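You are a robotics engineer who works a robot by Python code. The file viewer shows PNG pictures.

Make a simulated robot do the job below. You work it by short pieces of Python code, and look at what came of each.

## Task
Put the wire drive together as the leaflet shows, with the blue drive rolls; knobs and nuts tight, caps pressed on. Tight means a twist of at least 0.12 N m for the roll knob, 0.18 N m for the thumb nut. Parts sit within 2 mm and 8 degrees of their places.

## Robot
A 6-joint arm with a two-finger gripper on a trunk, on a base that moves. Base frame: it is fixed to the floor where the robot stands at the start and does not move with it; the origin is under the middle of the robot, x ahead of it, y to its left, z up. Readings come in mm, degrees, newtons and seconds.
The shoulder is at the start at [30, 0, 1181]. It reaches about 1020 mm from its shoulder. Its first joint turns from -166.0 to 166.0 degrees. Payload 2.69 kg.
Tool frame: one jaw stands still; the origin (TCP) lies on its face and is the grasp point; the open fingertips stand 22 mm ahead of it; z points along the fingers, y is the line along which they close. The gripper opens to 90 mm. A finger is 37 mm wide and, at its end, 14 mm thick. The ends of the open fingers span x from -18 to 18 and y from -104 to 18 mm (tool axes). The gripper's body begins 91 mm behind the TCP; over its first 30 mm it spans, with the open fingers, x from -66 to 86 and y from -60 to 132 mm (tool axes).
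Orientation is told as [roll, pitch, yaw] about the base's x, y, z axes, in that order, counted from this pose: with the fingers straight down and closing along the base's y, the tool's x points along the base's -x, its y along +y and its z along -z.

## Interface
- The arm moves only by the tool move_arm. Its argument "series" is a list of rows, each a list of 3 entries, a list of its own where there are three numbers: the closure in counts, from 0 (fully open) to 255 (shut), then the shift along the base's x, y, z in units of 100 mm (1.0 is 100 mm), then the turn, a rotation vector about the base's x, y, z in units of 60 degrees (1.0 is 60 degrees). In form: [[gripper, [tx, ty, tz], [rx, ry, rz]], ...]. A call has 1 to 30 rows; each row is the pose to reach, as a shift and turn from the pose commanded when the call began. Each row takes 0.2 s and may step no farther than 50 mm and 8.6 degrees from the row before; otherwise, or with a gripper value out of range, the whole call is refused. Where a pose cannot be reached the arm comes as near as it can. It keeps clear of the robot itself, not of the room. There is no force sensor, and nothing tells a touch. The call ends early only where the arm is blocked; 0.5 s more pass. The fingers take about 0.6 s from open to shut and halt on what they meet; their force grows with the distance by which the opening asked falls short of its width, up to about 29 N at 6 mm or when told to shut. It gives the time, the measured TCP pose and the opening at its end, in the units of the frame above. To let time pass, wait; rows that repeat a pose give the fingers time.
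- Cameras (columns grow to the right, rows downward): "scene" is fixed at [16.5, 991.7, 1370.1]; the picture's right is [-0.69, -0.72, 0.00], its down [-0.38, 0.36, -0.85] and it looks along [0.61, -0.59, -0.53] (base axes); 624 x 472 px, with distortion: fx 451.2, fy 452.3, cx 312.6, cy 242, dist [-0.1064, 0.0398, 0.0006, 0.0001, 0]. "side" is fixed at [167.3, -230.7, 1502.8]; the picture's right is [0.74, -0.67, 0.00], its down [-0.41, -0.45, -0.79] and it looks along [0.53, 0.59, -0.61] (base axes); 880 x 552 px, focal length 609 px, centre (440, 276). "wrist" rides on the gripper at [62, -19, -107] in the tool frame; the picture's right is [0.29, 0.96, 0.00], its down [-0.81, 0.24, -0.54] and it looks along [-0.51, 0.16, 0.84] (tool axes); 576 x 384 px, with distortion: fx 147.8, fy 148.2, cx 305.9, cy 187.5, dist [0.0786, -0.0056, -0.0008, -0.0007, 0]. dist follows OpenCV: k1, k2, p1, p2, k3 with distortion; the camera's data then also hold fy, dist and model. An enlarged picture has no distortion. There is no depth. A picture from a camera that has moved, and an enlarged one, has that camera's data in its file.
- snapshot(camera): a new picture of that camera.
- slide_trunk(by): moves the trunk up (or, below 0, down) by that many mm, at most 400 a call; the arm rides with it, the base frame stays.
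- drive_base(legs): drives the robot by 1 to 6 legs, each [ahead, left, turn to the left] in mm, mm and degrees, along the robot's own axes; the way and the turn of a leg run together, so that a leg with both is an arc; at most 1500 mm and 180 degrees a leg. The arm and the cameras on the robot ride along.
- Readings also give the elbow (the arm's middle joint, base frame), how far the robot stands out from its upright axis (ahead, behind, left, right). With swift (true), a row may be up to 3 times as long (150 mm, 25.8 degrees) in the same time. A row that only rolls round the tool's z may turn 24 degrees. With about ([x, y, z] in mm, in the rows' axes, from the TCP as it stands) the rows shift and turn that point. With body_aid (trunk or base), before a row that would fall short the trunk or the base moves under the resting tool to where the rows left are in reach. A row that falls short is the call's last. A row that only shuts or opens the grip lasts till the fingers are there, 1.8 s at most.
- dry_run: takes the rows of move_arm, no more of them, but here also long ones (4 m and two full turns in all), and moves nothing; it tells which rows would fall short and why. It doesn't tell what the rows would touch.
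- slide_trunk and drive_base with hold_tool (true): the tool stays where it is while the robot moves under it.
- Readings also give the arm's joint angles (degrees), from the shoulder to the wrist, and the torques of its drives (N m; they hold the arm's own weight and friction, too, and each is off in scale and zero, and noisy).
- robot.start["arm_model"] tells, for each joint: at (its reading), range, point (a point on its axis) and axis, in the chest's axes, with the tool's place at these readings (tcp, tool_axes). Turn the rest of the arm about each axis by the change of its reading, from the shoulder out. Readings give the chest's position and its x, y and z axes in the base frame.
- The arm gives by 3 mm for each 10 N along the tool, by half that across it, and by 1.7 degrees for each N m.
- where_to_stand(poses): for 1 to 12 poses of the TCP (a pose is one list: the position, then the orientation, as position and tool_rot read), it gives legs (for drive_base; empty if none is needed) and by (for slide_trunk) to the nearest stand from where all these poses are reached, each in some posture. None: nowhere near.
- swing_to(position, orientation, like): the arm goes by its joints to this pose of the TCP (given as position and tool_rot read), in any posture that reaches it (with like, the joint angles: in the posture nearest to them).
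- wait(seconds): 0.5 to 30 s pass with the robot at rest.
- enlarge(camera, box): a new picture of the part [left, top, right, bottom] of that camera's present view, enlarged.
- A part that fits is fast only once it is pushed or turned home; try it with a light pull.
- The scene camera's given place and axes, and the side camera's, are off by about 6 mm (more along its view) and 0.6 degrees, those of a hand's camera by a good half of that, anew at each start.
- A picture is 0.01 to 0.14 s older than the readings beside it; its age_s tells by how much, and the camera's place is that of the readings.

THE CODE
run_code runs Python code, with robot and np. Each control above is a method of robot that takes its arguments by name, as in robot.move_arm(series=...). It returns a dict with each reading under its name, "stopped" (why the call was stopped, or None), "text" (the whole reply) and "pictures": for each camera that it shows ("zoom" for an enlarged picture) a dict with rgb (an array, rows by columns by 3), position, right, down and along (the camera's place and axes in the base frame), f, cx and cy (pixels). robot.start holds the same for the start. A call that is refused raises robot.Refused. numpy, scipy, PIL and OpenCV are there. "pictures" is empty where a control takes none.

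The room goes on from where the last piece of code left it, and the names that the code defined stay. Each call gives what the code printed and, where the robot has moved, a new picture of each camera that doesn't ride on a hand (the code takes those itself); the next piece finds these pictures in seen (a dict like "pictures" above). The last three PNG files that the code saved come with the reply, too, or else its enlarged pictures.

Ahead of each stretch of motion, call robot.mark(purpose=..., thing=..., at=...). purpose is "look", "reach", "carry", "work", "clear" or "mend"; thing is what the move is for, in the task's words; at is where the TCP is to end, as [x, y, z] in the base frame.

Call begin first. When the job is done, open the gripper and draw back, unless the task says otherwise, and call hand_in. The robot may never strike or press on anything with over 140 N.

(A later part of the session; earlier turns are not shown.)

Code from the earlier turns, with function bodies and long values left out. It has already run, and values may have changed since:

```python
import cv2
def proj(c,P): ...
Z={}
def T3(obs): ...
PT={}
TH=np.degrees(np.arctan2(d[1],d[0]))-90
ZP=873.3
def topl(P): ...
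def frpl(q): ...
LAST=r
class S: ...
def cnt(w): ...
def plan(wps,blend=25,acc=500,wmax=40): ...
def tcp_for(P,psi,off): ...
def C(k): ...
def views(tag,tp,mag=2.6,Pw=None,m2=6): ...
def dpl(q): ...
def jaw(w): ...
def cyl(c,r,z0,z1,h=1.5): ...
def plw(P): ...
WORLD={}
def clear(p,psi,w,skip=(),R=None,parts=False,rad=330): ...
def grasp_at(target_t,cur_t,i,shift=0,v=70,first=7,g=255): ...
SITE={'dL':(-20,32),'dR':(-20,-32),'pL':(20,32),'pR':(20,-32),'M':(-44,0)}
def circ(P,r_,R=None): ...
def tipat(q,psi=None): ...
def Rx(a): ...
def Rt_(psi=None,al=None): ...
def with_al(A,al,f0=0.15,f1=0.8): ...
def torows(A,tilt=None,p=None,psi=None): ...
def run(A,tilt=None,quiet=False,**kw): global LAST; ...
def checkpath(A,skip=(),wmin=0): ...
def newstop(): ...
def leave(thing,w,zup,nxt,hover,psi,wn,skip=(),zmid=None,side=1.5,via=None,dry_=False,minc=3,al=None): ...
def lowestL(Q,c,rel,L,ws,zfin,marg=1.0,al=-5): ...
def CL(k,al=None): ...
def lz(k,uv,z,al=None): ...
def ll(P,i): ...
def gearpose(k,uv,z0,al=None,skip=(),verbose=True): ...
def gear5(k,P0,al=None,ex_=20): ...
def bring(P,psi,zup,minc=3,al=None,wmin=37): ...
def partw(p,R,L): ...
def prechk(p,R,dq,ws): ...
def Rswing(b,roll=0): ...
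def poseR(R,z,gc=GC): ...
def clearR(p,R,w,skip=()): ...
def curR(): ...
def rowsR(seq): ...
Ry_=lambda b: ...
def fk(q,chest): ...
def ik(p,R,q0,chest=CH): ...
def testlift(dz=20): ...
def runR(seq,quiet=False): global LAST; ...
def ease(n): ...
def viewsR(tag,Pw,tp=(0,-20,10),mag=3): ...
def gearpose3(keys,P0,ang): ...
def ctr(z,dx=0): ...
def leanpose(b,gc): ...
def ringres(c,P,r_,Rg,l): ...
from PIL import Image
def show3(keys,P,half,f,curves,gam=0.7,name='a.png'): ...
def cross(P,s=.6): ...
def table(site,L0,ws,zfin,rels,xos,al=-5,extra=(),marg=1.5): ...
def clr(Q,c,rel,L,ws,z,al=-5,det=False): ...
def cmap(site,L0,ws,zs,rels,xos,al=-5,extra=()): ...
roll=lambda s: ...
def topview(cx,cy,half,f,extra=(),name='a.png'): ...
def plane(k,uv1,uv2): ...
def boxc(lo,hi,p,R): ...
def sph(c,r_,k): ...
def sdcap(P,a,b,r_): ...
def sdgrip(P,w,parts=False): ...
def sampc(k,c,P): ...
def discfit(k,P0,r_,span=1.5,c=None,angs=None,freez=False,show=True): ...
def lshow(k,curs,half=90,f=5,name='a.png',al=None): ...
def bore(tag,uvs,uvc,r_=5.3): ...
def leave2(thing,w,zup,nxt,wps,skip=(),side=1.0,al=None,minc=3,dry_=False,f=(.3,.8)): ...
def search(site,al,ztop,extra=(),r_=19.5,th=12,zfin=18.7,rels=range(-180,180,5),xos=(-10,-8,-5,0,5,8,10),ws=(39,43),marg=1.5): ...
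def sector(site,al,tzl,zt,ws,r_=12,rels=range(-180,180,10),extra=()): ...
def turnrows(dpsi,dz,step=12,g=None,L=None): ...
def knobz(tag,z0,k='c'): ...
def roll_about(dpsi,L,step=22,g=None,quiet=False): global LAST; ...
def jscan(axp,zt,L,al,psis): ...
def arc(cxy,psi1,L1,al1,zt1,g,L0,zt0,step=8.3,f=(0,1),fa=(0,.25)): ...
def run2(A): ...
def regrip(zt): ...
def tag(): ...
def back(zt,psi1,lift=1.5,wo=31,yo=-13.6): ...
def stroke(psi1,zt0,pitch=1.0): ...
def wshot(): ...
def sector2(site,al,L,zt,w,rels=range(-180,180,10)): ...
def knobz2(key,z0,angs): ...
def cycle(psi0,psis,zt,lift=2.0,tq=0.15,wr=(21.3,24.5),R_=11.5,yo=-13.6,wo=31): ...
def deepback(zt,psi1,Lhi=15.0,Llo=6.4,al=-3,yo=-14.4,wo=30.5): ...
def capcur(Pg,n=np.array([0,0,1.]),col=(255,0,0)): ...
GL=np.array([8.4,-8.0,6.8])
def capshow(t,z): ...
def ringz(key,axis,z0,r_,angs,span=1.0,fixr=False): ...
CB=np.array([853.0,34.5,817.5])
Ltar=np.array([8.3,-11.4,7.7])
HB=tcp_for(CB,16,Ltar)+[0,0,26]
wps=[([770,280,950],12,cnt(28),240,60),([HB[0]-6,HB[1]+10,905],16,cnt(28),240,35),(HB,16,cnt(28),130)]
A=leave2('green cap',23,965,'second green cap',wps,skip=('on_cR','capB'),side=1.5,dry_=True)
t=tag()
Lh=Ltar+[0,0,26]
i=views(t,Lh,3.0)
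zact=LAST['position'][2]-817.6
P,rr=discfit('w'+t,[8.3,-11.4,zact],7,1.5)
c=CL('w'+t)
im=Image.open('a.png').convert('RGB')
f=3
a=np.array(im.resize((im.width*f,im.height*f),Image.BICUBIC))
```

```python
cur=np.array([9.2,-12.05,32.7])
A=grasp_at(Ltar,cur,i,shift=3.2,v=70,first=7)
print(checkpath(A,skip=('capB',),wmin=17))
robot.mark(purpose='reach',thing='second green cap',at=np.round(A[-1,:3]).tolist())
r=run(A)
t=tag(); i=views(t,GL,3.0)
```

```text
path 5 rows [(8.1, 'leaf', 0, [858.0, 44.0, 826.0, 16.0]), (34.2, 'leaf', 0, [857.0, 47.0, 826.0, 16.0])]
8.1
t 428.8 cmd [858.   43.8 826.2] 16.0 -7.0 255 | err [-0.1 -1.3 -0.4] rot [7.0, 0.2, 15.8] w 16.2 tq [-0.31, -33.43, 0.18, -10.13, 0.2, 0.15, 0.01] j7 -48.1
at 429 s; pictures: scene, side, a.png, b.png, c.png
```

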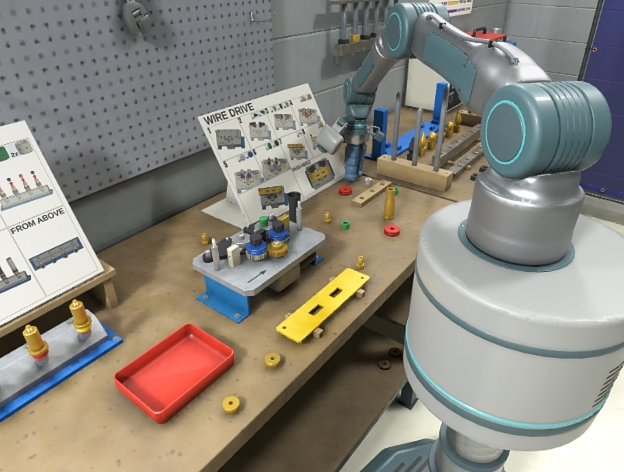

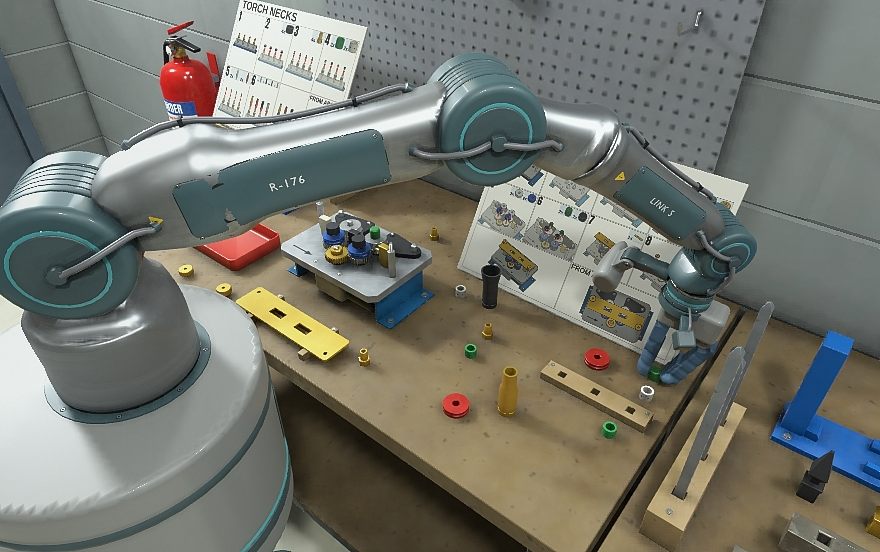

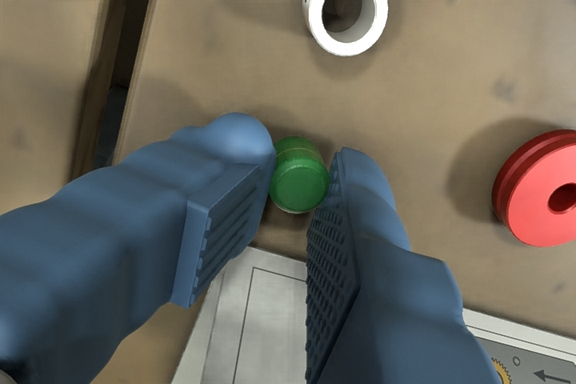

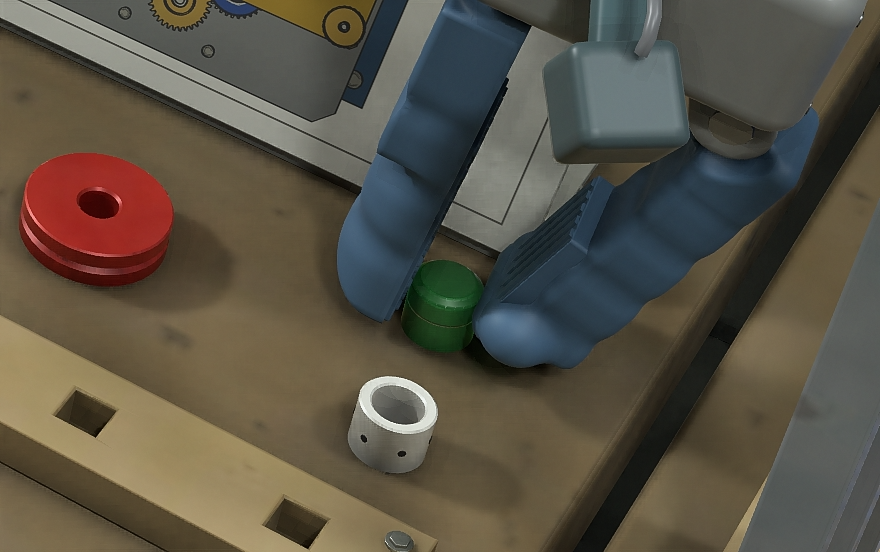

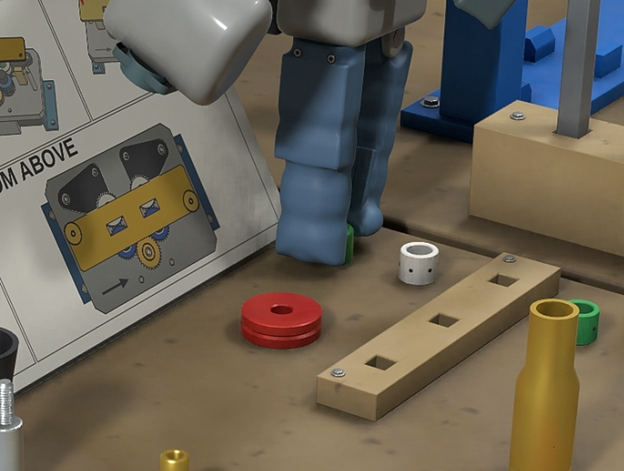

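```python
def capin(t,z,P0=(8.4,-8.0)):
    P9,rr=discfit('w'+t,[P0[0],P0[1],z+2],9,1.0,angs=np.r_[np.arange(130,231,7.5)])
    P,rr=discfit('w'+t,[P0[0],P0[1],z],7,1.0)
    return P,P9
def capdraw(t,P,name='a.png',f=4):
    c=CL('w'+t); a=Z['w'+t]['rgb']; a=np.array(Image.fromarray(a).resize((a.shape[1]*f,a.shape[0]*f),Image.BICUBIC))
    a=(255*(a/255.)**.7).astype(np.uint8); P=np.array(P,float)
    for Pc,r_,col in [(P,7,(255,0,0)),(P+[0,0,2],9,(255,0,0)),(P+[0,0,17.6],9,(255,255,0))]:
        q=proj(c,circ(Pc,r_,np.eye(3))); cv2.polylines(a,[np.int32((q+.5)*f*16-8)],True,col,1,cv2.LINE_AA,4)
    u=proj(c,P+[0,0,8])[0]*f; return a[int(u[1])-250:int(u[1])+250,int(u[0])-250:int(u[0])+250]
print(capin(t,7.8))
Image.fromarray(np.hstack([capdraw(t,[8.4,-8.0,7.6]),capdraw('139',[8.4,-8.0,6.8])])).save('a.png')
WORLD.pop('capB',None)
cax=np.array([20.05,31.5])
for rel in range(-20,41,5):
    ps=TH+rel; G=tcp_for(np.r_[frpl([*cax,0])[:2],ZP+49.6],ps,[8.4,-8,7.6])
    print(rel,[clear(G+[0,0,dz],ps,w,skip=('on_rpL',),R=Rt_(ps,-7))[0] for dz,w in [(0,17),(0,23),(10,17)]])
```

```text
w141 [ 6.72 -8.41  9.8 ] r 8.59 n 14 mad 0.152
w141 [ 8.14 -7.45  7.8 ] r 7.88 n 48 mad 0.148
(array([ 8.1385163 , -7.44549214,  7.8       ]), array([ 6.72261728, -8.40859395,  9.8       ]))
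-20 [(0.2, 'gM', 2), (-3.3, 'gM', 2), (7.5, 'armL', 0)]
-15 [(0.6, 'gM', 2), (-2.4, 'gM', 2), (7.5, 'armL', 0)]
-10 [(1.3, 'gM', 2), (-1.1, 'gM', 2), (7.5, 'armL', 0)]
-5 [(2.3, 'gM', 2), (0.4, 'gM', 2), (7.5, 'armL', 0)]
0 [(3.4, 'gM', 2), (2.2, 'gM', 2), (7.5, 'armL', 0)]
5 [(4.6, 'armL', 0), (4.1, 'gM', 2), (7.5, 'armL', 0)]
10 [(4.6, 'armL', 0), (4.6, 'armL', 0), (7.5, 'armL', 0)]
15 [(4.6, 'armL', 0), (4.6, 'armL', 0), (7.5, 'armL', 0)]
20 [(4.6, 'armL', 0), (4.6, 'armL', 0), (7.5, 'armL', 0)]
25 [(4.6, 'armL', 0), (4.6, 'armL', 0), (7.5, 'armL', 0)]
30 [(4.6, 'armL', 0), (4.6, 'armL', 0), (7.5, 'armL', 0)]
35 [(4.6, 'armL', 0), (4.6, 'armL', 0), (7.5, 'armL', 0)]
40 [(4.7, 'armL', 0), (4.7, 'armL', 0), (7.5, 'armL', 0)]
at 429 s; pictures: a.png
```

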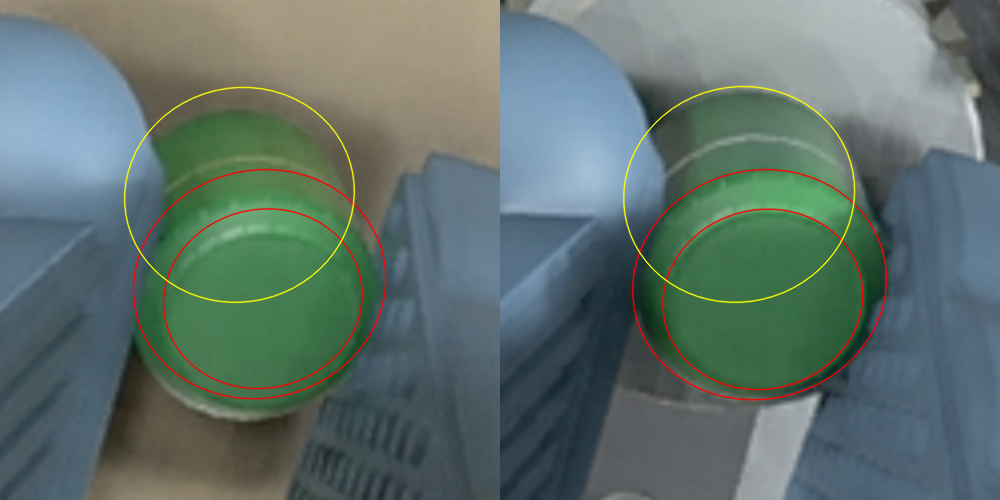

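```python
GL=np.array([7.0,-8.1,6.8]); ps=TH+10
PL=np.r_[frpl([*cax,0])[:2],ZP+61.5]; HP=tcp_for(PL,ps,GL)+[0.3,1.0,0]
A=plan([(S.p+[0,0,12],S.psi,255,80,6),([850,50,900],16,255,200,35),([745,330,985],17,255,240,70),([HP[0],HP[1],982],ps,255,220,22),(HP+[0,0,8],ps,255,120,4),(HP,ps,255,40)])
print(checkpath(A,wmin=17)); print(A[:,:4].round(0))
robot.mark(purpose='carry',thing='second green cap',at=np.round(HP).tolist())
r=run(A)
t=tag(); i=views(t,GL+[0,0,10],2.6)
```

```text
path 18 rows [(8.9, 'armL', 0, [675.0, 582.0, 943.0, 19.0]), (36.6, 'leaf', 0, [858.0, 44.0, 831.0, 16.0])]
8.9
[[858.  44. 835.  16.]
 [855.  46. 863.  16.]
 [847.  61. 898.  16.]
 [832.  99. 915.  16.]
 [816. 141. 928.  16.]
 [800. 183. 940.  16.]
 [785. 224. 953.  17.]
 [769. 266. 965.  17.]
 [754. 307. 976.  17.]
 [740. 349. 982.  17.]
 [728. 390. 984.  18.]
 [717. 431. 984.  18.]
 [705. 472. 983.  18.]
 [694. 513. 983.  19.]
 [683. 554. 982.  19.]
 [675. 582. 970.  19.]
 [675. 582. 950.  19.]
 [675. 582. 943.  19.]]
t 433.5 cmd [674.8 582.4 943.3] 19.2 -7.0 255 | err [-1.9 -1.4  0.9] rot [7.5, 0.1, 19.0] w 16.2 tq [-0.23, -22.65, 0.29, -7.38, 0.2, 0.09, 0.02] j7 -9.9
at 434 s; pictures: scene, side, a.png, b.png, c.png
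```

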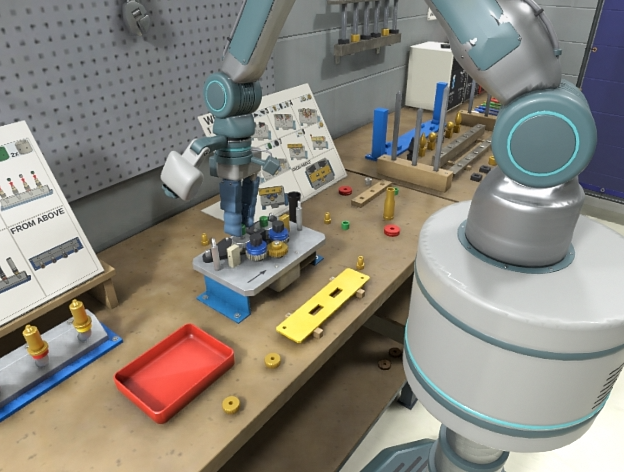

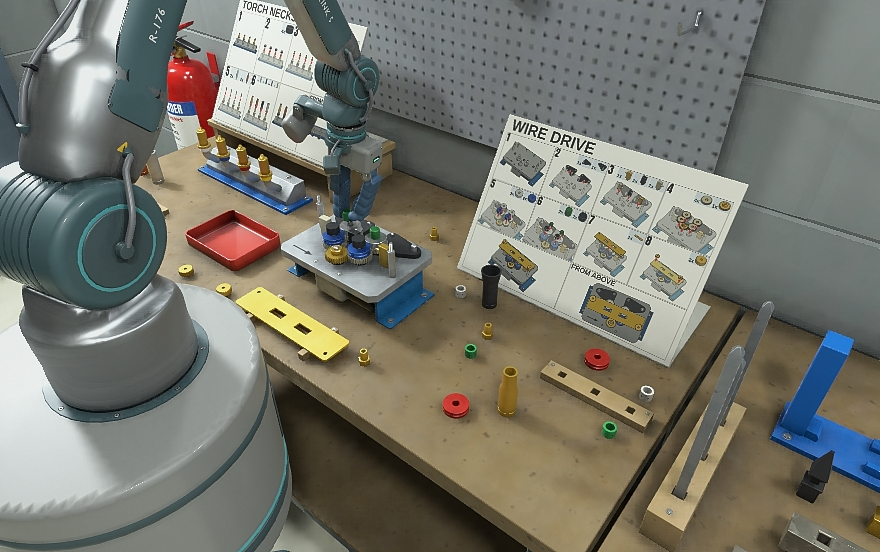

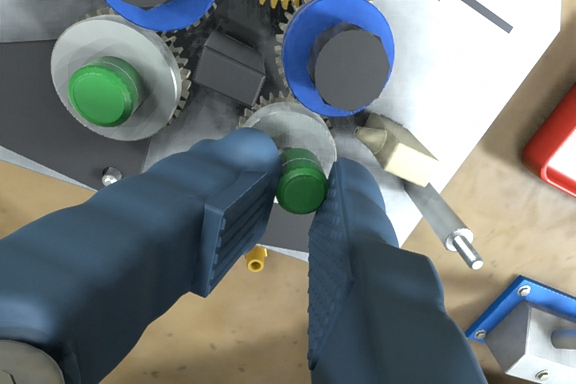

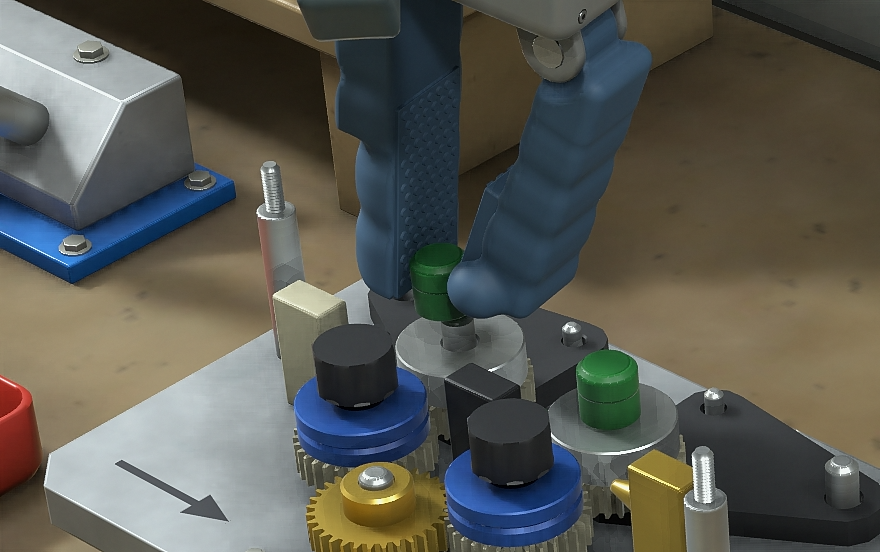

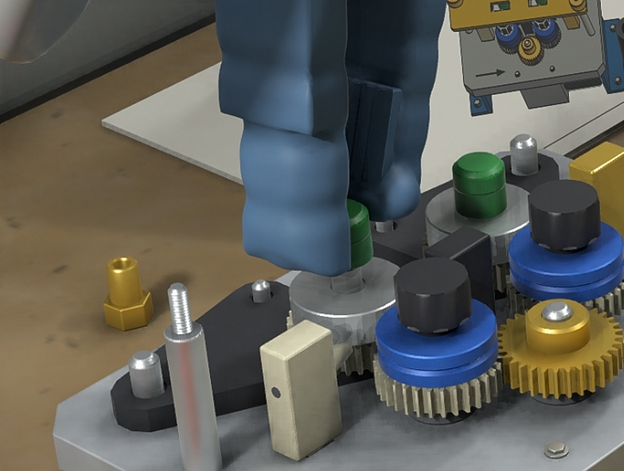

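```python
pin=np.r_[frpl([*cax,0])[:2],ZP+40.2]
Pg=np.r_[frpl([*cax,0])[:2],ZP+62.4]
cur=capcur(Pg)+[(circ(pin-[0,0,1.5],5,np.eye(3)),(0,255,255)),(circ(pin-[0,0,9.4],5,np.eye(3)),(0,255,255)),(circ(pin-[0,0,9.4],20,np.eye(3)),(0,255,255))]
show3(['s'+t,'c'+t],Pg-[0,0,18],[75,66],[5,6],cur,gam=.6,name='a.png')
Image.fromarray(np.hstack([capdraw(t,GL),capdraw('141',GL)])).save('b.png')
```

```text
at 434 s; pictures: a.png, b.png
```

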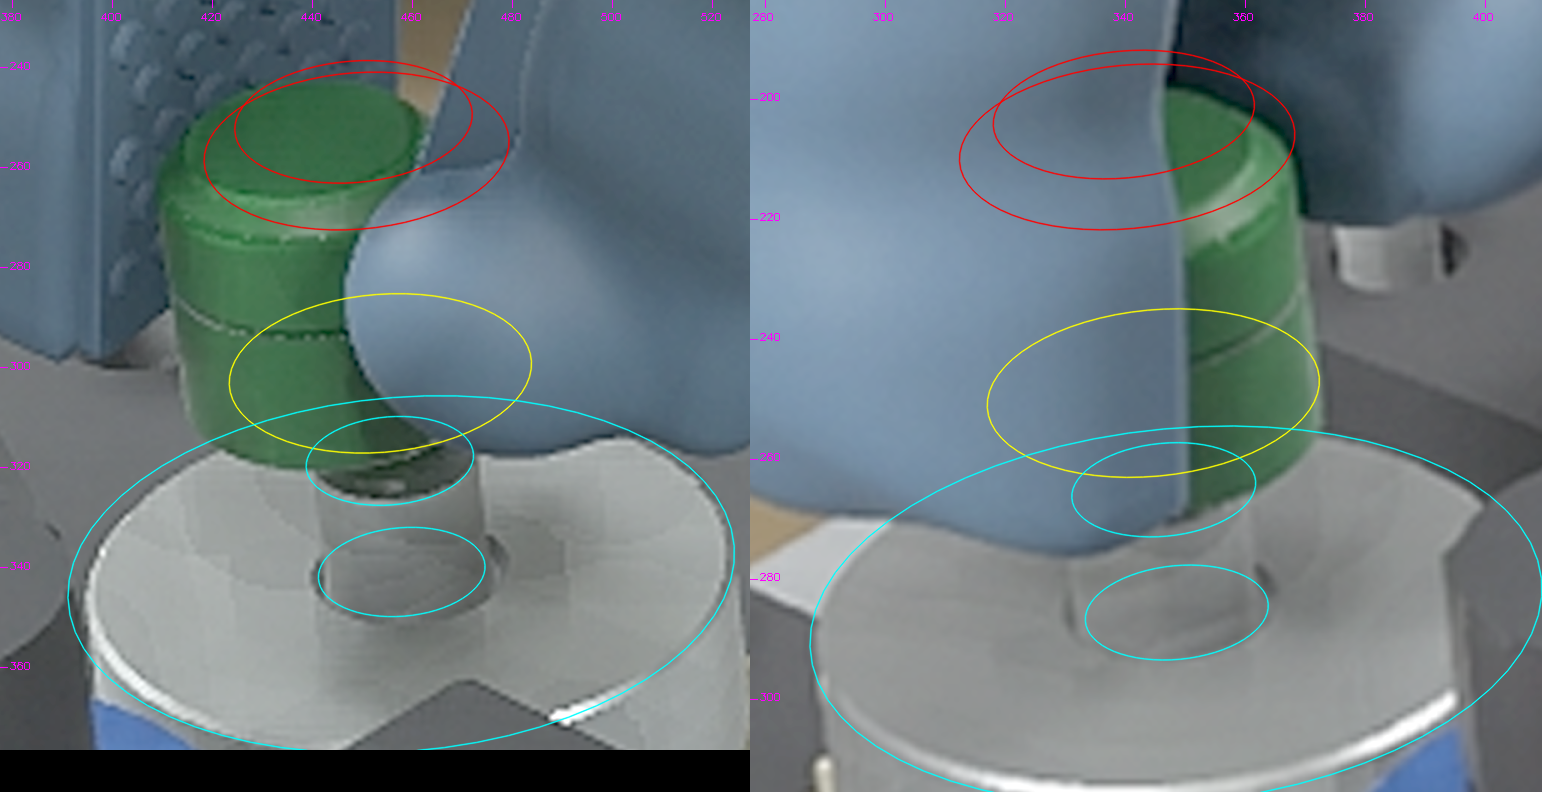

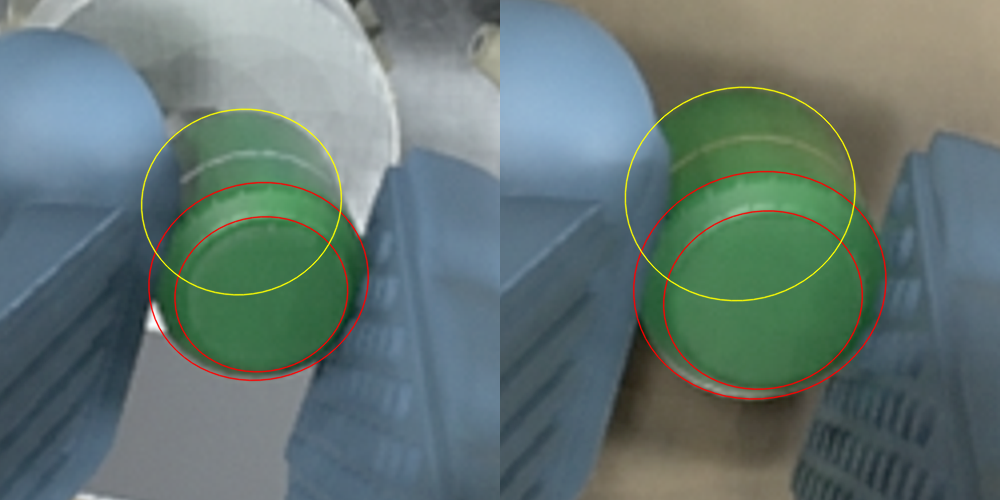

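```python
cs,cc=C('s'+t),C('c'+t)
H,e=T3({'s'+t:proj(cs,Pg)[0]+np.array([-48,16])/5,'c'+t:proj(cc,Pg)[0]+np.array([1,39])/6}); print('cap',topl(H),e)
pb=pin-[0,0,9.4]
Hp,e=T3({'s'+t:proj(cs,pb)[0]+np.array([3,-1])/5,'c'+t:proj(cc,pb)[0]+np.array([-10,-6])/6}); print('pin',topl(Hp),e)
cur=capcur(H)+[(circ(Hp+[0,0,7.5],5,np.eye(3)),(0,255,255)),(circ(Hp,5,np.eye(3)),(0,255,255)),(circ(Hp,19,np.eye(3)),(0,255,255))]
show3(['s'+t,'c'+t],Pg-[0,0,18],[75,72],[5,5],cur,gam=.6,name='a.png')
print({k:topl(v).round(1) for k,v in PT.items()})
```

```text
cap [17.9978939  33.53243296 61.55764073] [np.float64(0.05645202347888869), np.float64(0.05645202347882062)]
pin [20.52783132 31.60523242 30.84330013] [np.float64(0.22868304939302225), np.float64(0.22868304939308384)]
{'postL': array([ 15.9, 104.1,  67.5]), 'postR': array([ -15.8, -103.8,   67.3]), 'bigL': array([54. , 91.8, 21.5]), 'bigR': array([ 54. , -92.2,  21.4]), 'smL': array([66. , 29.9, 14.4]), 'smR': array([ 65.8, -29.8,  14.3]), 'shL': array([-20. ,  32.1,  40.1]), 'shR': array([-20.1, -31.9,  39.9]), 'shM': array([-43.8,  -0.2,  30.6]), 'aFpin': array([175.6,  53.8, -35.1]), 'aFbig': array([242.6,  68.3, -66.2]), 'aFsm': array([187.3,  98.4, -66.4]), 'scr1': array([-68. ,  30.1,   1.3]), 'scr2': array([-68.1, -29.8,   1.5]), 'arrow': array([-59.9,  50.3,   0.2]), 'g1': array([-142.4, -247.3,  -65.2]), 'g2': array([ -60.6, -215.8,  -65.1]), 'g3': array([  24.7, -201.3,  -65.1]), 'g4': array([  62.3, -332. ,  -65.1]), 'blueR': array([ -25.6, -337. ,  -63.3]), 'redA': array([-126.2, -325. ,  -63.2]), 'redB': array([  90.6, -442.4,  -63.3]), 'hscr': array([  28.6, -396.7,  -59.6]), 'aNbig': array([-129.6, -456.4,  -66.4]), 'aNsm': array([ -85.5, -501.6,  -66.3]), 'capA': array([-191.1, -321.2,  -57.4]), 'capB': array([ 114.4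, -527.7,  -57.6]), 'knobA': array([-187.2, -392.2,  -57.8]), 'brR': array([-179. , -103.8,  -57.1]), 'brL': array([-146.8,  104.1,  -57.2]), 'bs1': array([-128.1,   70. ,  -59.3]), 'bs2': array([-128.1,  -69.9,  -59.2]), 'w1a': array([-155.9,   47.7,  -57.3]), 'w1b': array([-156.3,   15.8,  -57.2]), 'w1c': array([-169.6,   16. ,  -57.3]), 'w1d': array([-169.8,   48. ,  -57.3]), 'w2a': array([-156. ,  -16.4,  -57. ]), 'w2b': array([-156.4,  -48.4,  -56.9]), 'w2c': array([-170. ,  -47.8,  -57.1]), 'w2d': array([-169.9,  -16.2,  -57. ]), 'nut1': array([-176.1,  169.4,  -60.9]), 'noz': array([ -82.4, -385.8,    7.2]), 'aNpin': array([-125. , -525. ,  -35.6]), 'brass': array([135.7, 159.6, -56.8]), 'blueL': array([ 48.2, 238.8, -63.5]), 'nut2': array([-186.2,  274.7,  -60.9]), 'steel1': array([270.6, -68.8, -62.8]), 'hex1': array([202.6, -15.6, -49. ]), 'steel2': array([140.4, -50. , -63. ]), 'sqM': array([-0.1,  0.1, -0.4]), 'wring': array([  89.8, -169.6,  -60.8]), 'h1': array([ 63.9, -32.5,  36.1]), 'h2': array([ 52.2, -94.4,  35.9]), 'knobB': array([ 35.4, 173.4, -57.8]), 'Gblack': array([  20.1, -418.7,  -21.6]), 'Gbrass': array([  20.2, -474.7,  -21.4]), 'Gbeige': array([  19.9, -530.8,  -21.2]), 'sqL': array([-0., 74.,  0.]), 'sqR': array([  0., -74.,   0.]), 'gr2': array([ -27.2, -521.5,  -59.7]), 'wr2': array([  69.4, -534.5,  -59.7]), 'pinR': array([ 20.4, -31.8,  39.9]), 'pinL': array([20. , 31.9, 40.2])}
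at 434 s; pictures: a.png
```

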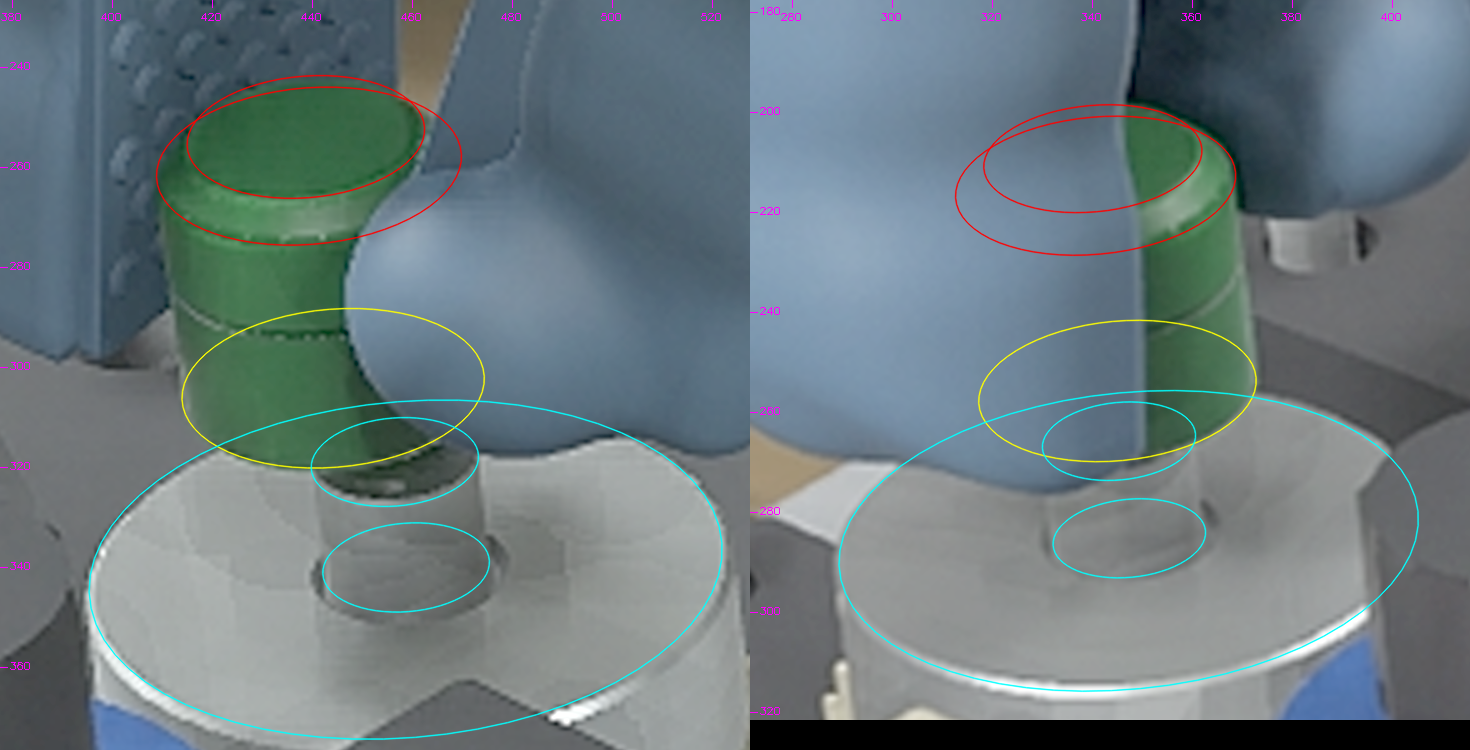

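```python
d=dpl([2.2,-1.8,0]); G1=S.p+d+[0,0,-1.5]; G=S.p+d+[0,0,-8.0]
robot.mark(purpose='carry',thing='second green cap',at=np.round(G).tolist())
r=run([np.r_[G1,S.psi,255],np.r_[G1+[0,0,-1.5],S.psi,255],np.r_[G1+[0,0,-4],S.psi,255],np.r_[G,S.psi,255]])
t=tag(); i=views(t,GL,3.0)
Pg=np.r_[Hp[:2],ZP+53.5]
cur=capcur(Pg)+[(circ(Hp,5,np.eye(3)),(0,255,255)),(circ(Hp,19,np.eye(3)),(0,255,255))]
show3(['s'+t,'c'+t],Pg-[0,0,14],[75,72],[5,5],cur,gam=.6,name='b.png')
Image.fromarray(np.hstack([capdraw(t,GL),capdraw('141',GL)])).save('c.png')
```

```text
t 434.8 cmd [677.3 581.  935.3] 19.2 -7.0 255 | err [-1.4 -2.1  0.3] rot [7.1, 0.2, 19.0] w 16.2 tq [1.11, -23.02, 0.12, -7.46, 0.02, -0.58, -0.13] j7 -10.0
at 435 s; pictures: scene, side, a.png, b.png, c.png
```

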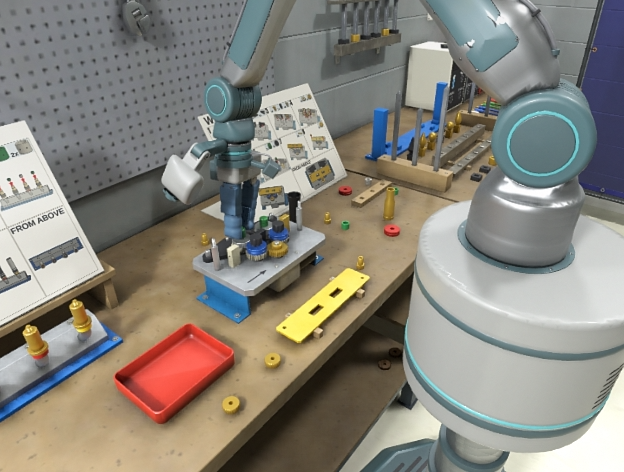

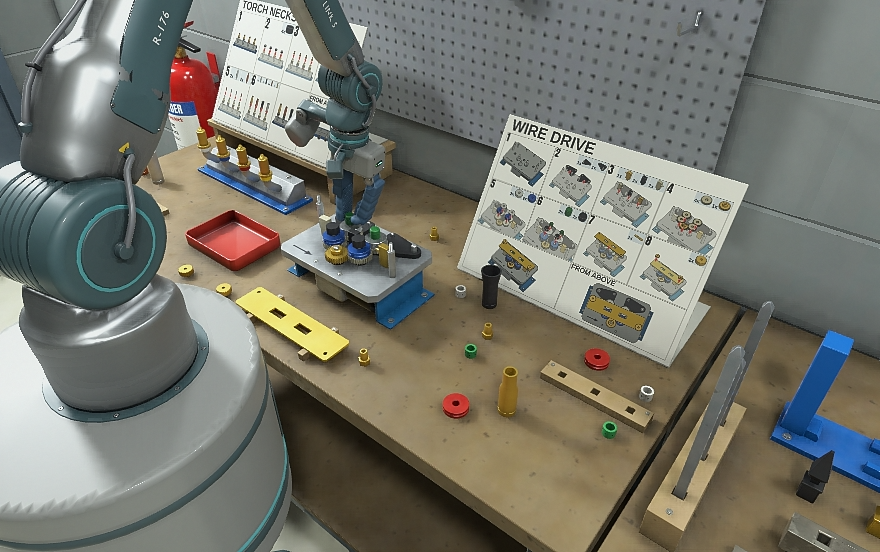

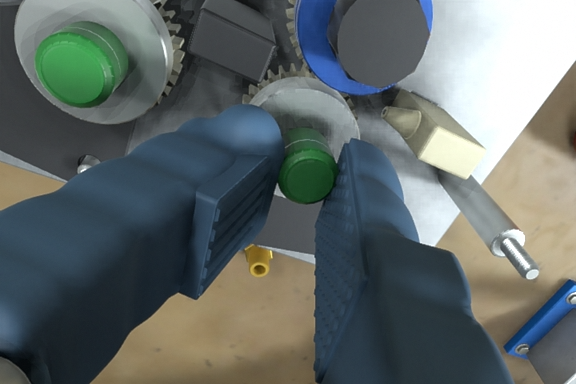

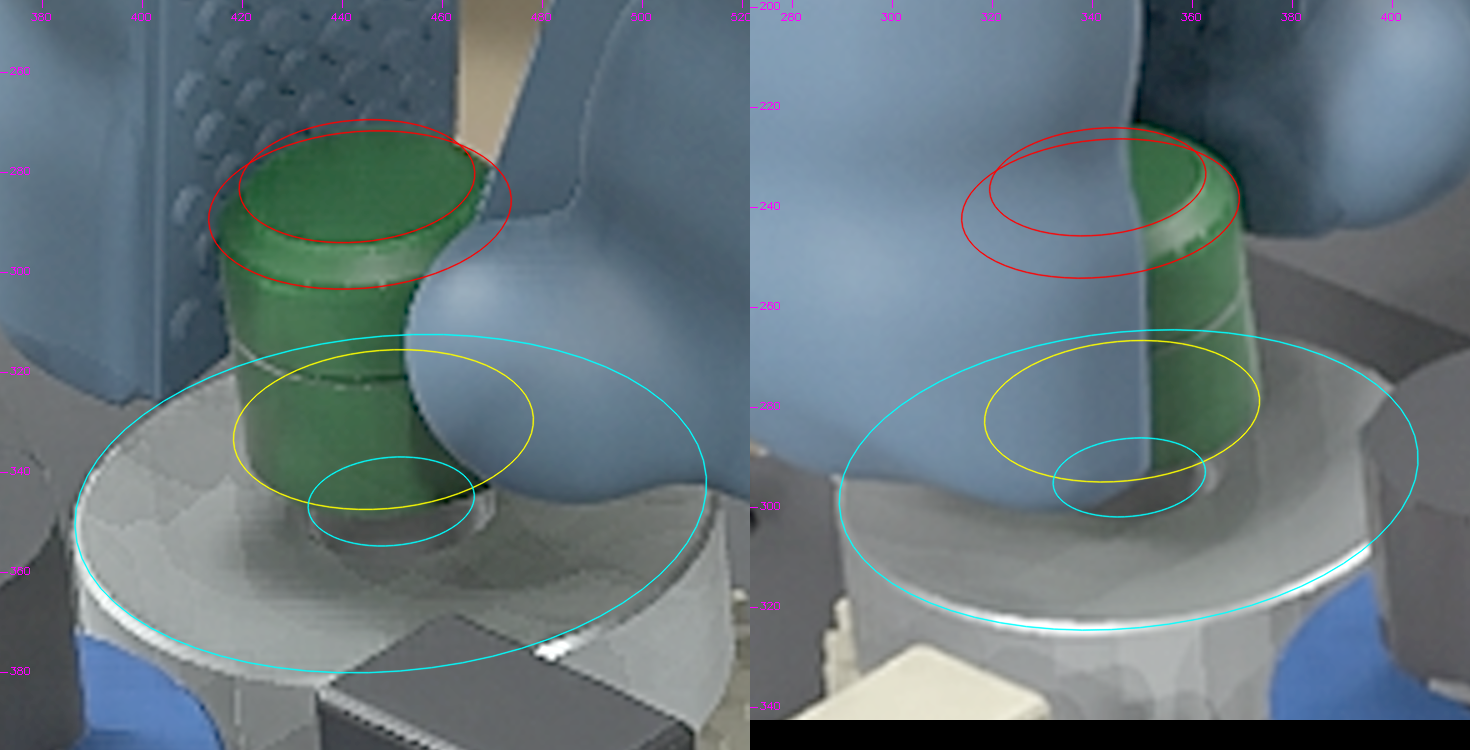

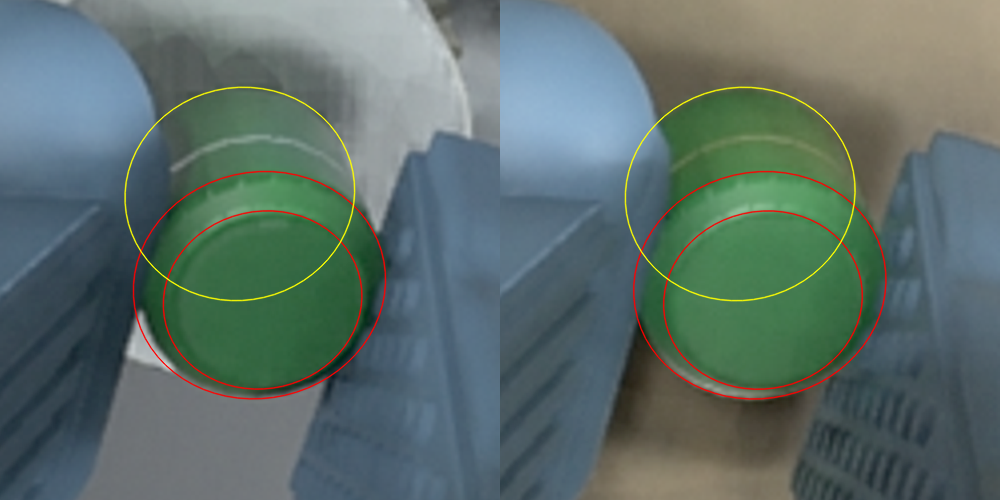

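```python
G=np.r_[S.p[:2]+[-0.2,-0.4],921.3]
robot.mark(purpose='work',thing='second green cap',at=np.round(G).tolist())
r=run([np.r_[S.p+(G-S.p)*u,S.psi,255] for u in (.25,.5,.78,1)])
t=tag(); i=views(t,GL,3.0); tprev=t
Pg=np.r_[Hp[:2],ZP+49.6]
cur=capcur(Pg)+[(circ(Hp,19,np.eye(3)),(0,255,255))]
show3(['s'+t,'c'+t],Pg-[0,0,14],[75,72],[5,5],cur,gam=.6,name='b.png')
Image.fromarray(np.hstack([capdraw(t,GL),capdraw('141',GL)])).save('c.png')
```

```text
t 435.9 cmd [677.1 580.6 921.3] 19.2 -7.0 255 | err [-1.8 -1.3 10.7] rot [7.0, 0.2, 19.0] w 16.2 tq [0.98, -11.93, 0.11, -3.68, -0.56, -1.7, -0.06] j7 -9.5
at 436 s; pictures: scene, side, a.png, b.png, c.png
```

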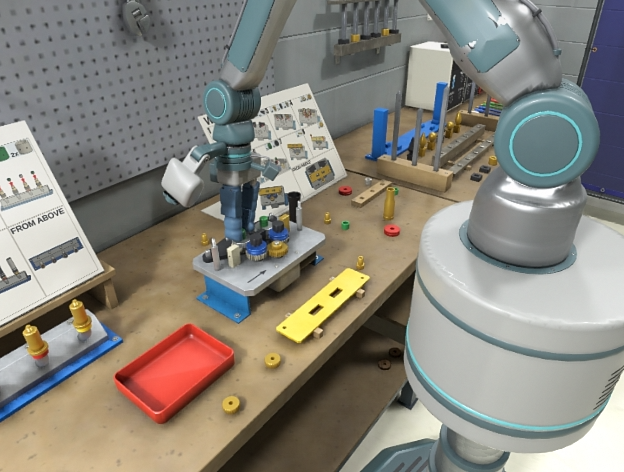

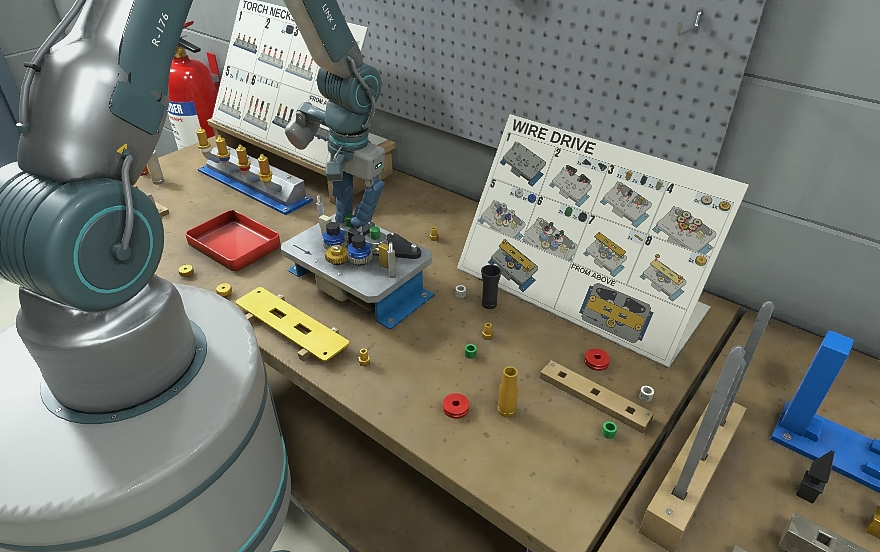

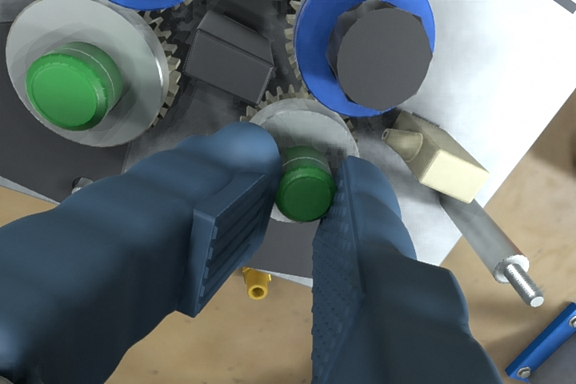

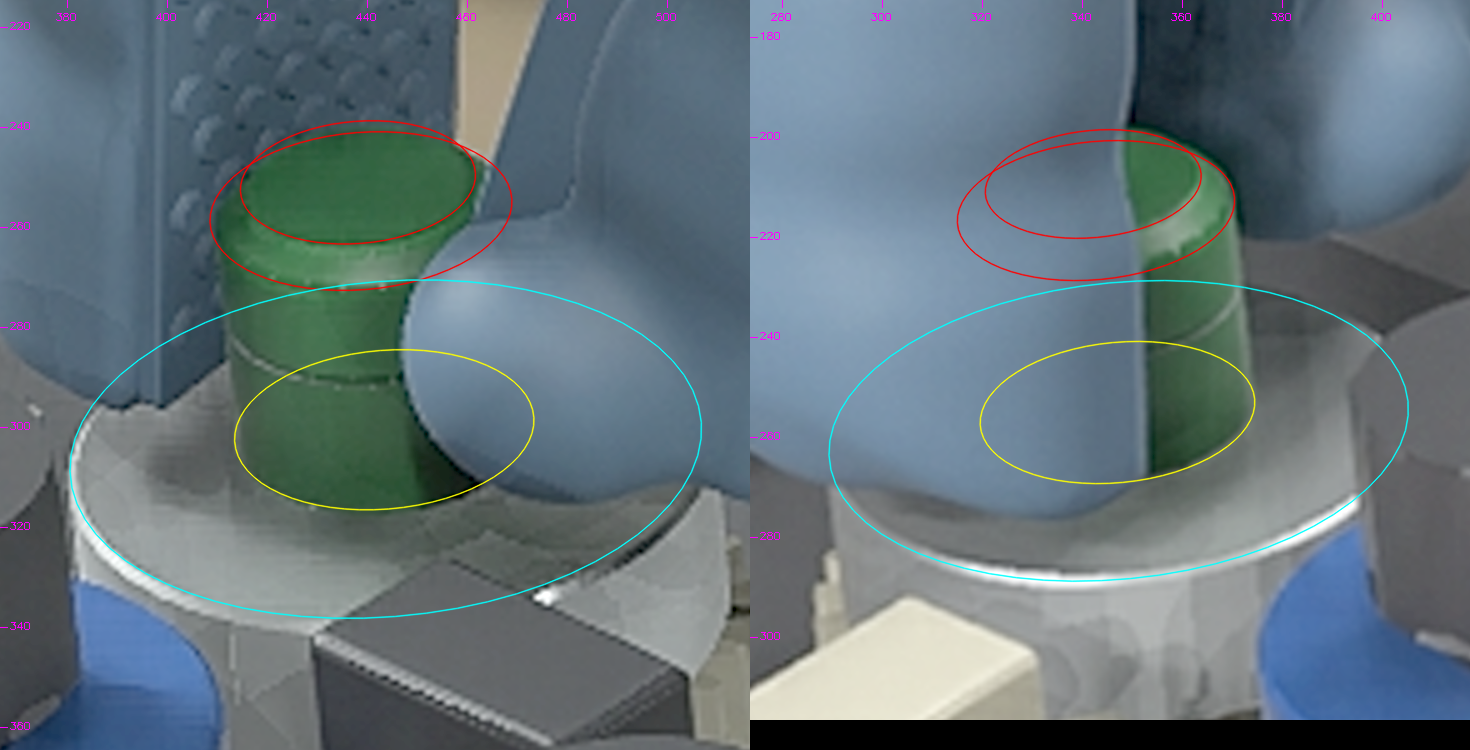

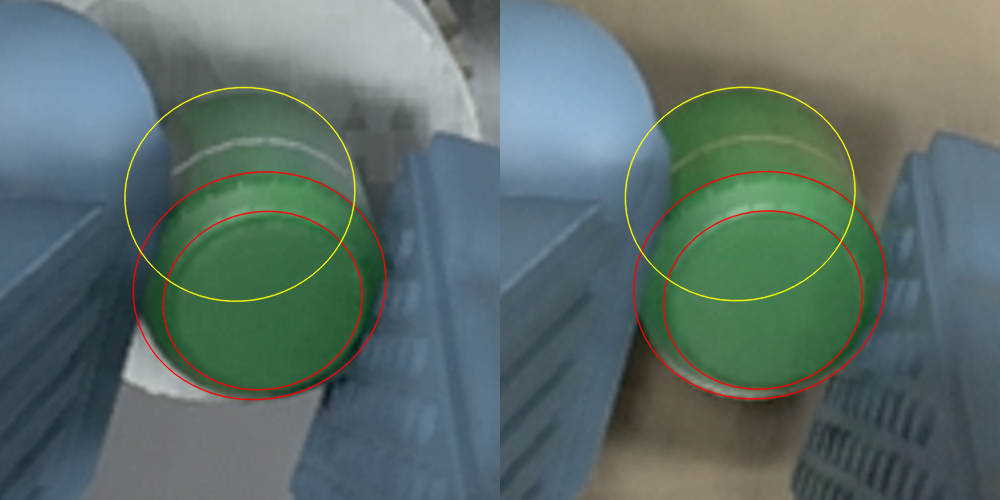

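```python
G=np.r_[S.p[:2]+[-0.3,0],935.3]
robot.mark(purpose='work',thing='second green cap',at=np.round(G).tolist())
r=run([np.r_[S.p+(G-S.p)*u,S.psi,255] for u in (.45,.8,1)])
t=tag(); i=views(t,GL,3.0)
show3(['s'+tprev,'s'+t],Pg-[0,0,20],[90,90],[4,4],cur,gam=.6,name='b.png')
show3(['c'+tprev,'c'+t],Pg-[0,0,20],[80,80],[4,4],cur,gam=.6,name='c.png')
```

```text
t 437.0 cmd [676.8 580.6 935.3] 19.2 -7.0 255 | err [-1.3 -1.1 -2. ] rot [7.2, 0.0, 18.9] w 16.2 tq [0.23, -25.23, -0.01, -6.99, -0.08, 0.12, -0.04] j7 -10.2
at 437 s; pictures: scene, side, a.png, b.png, c.png
```

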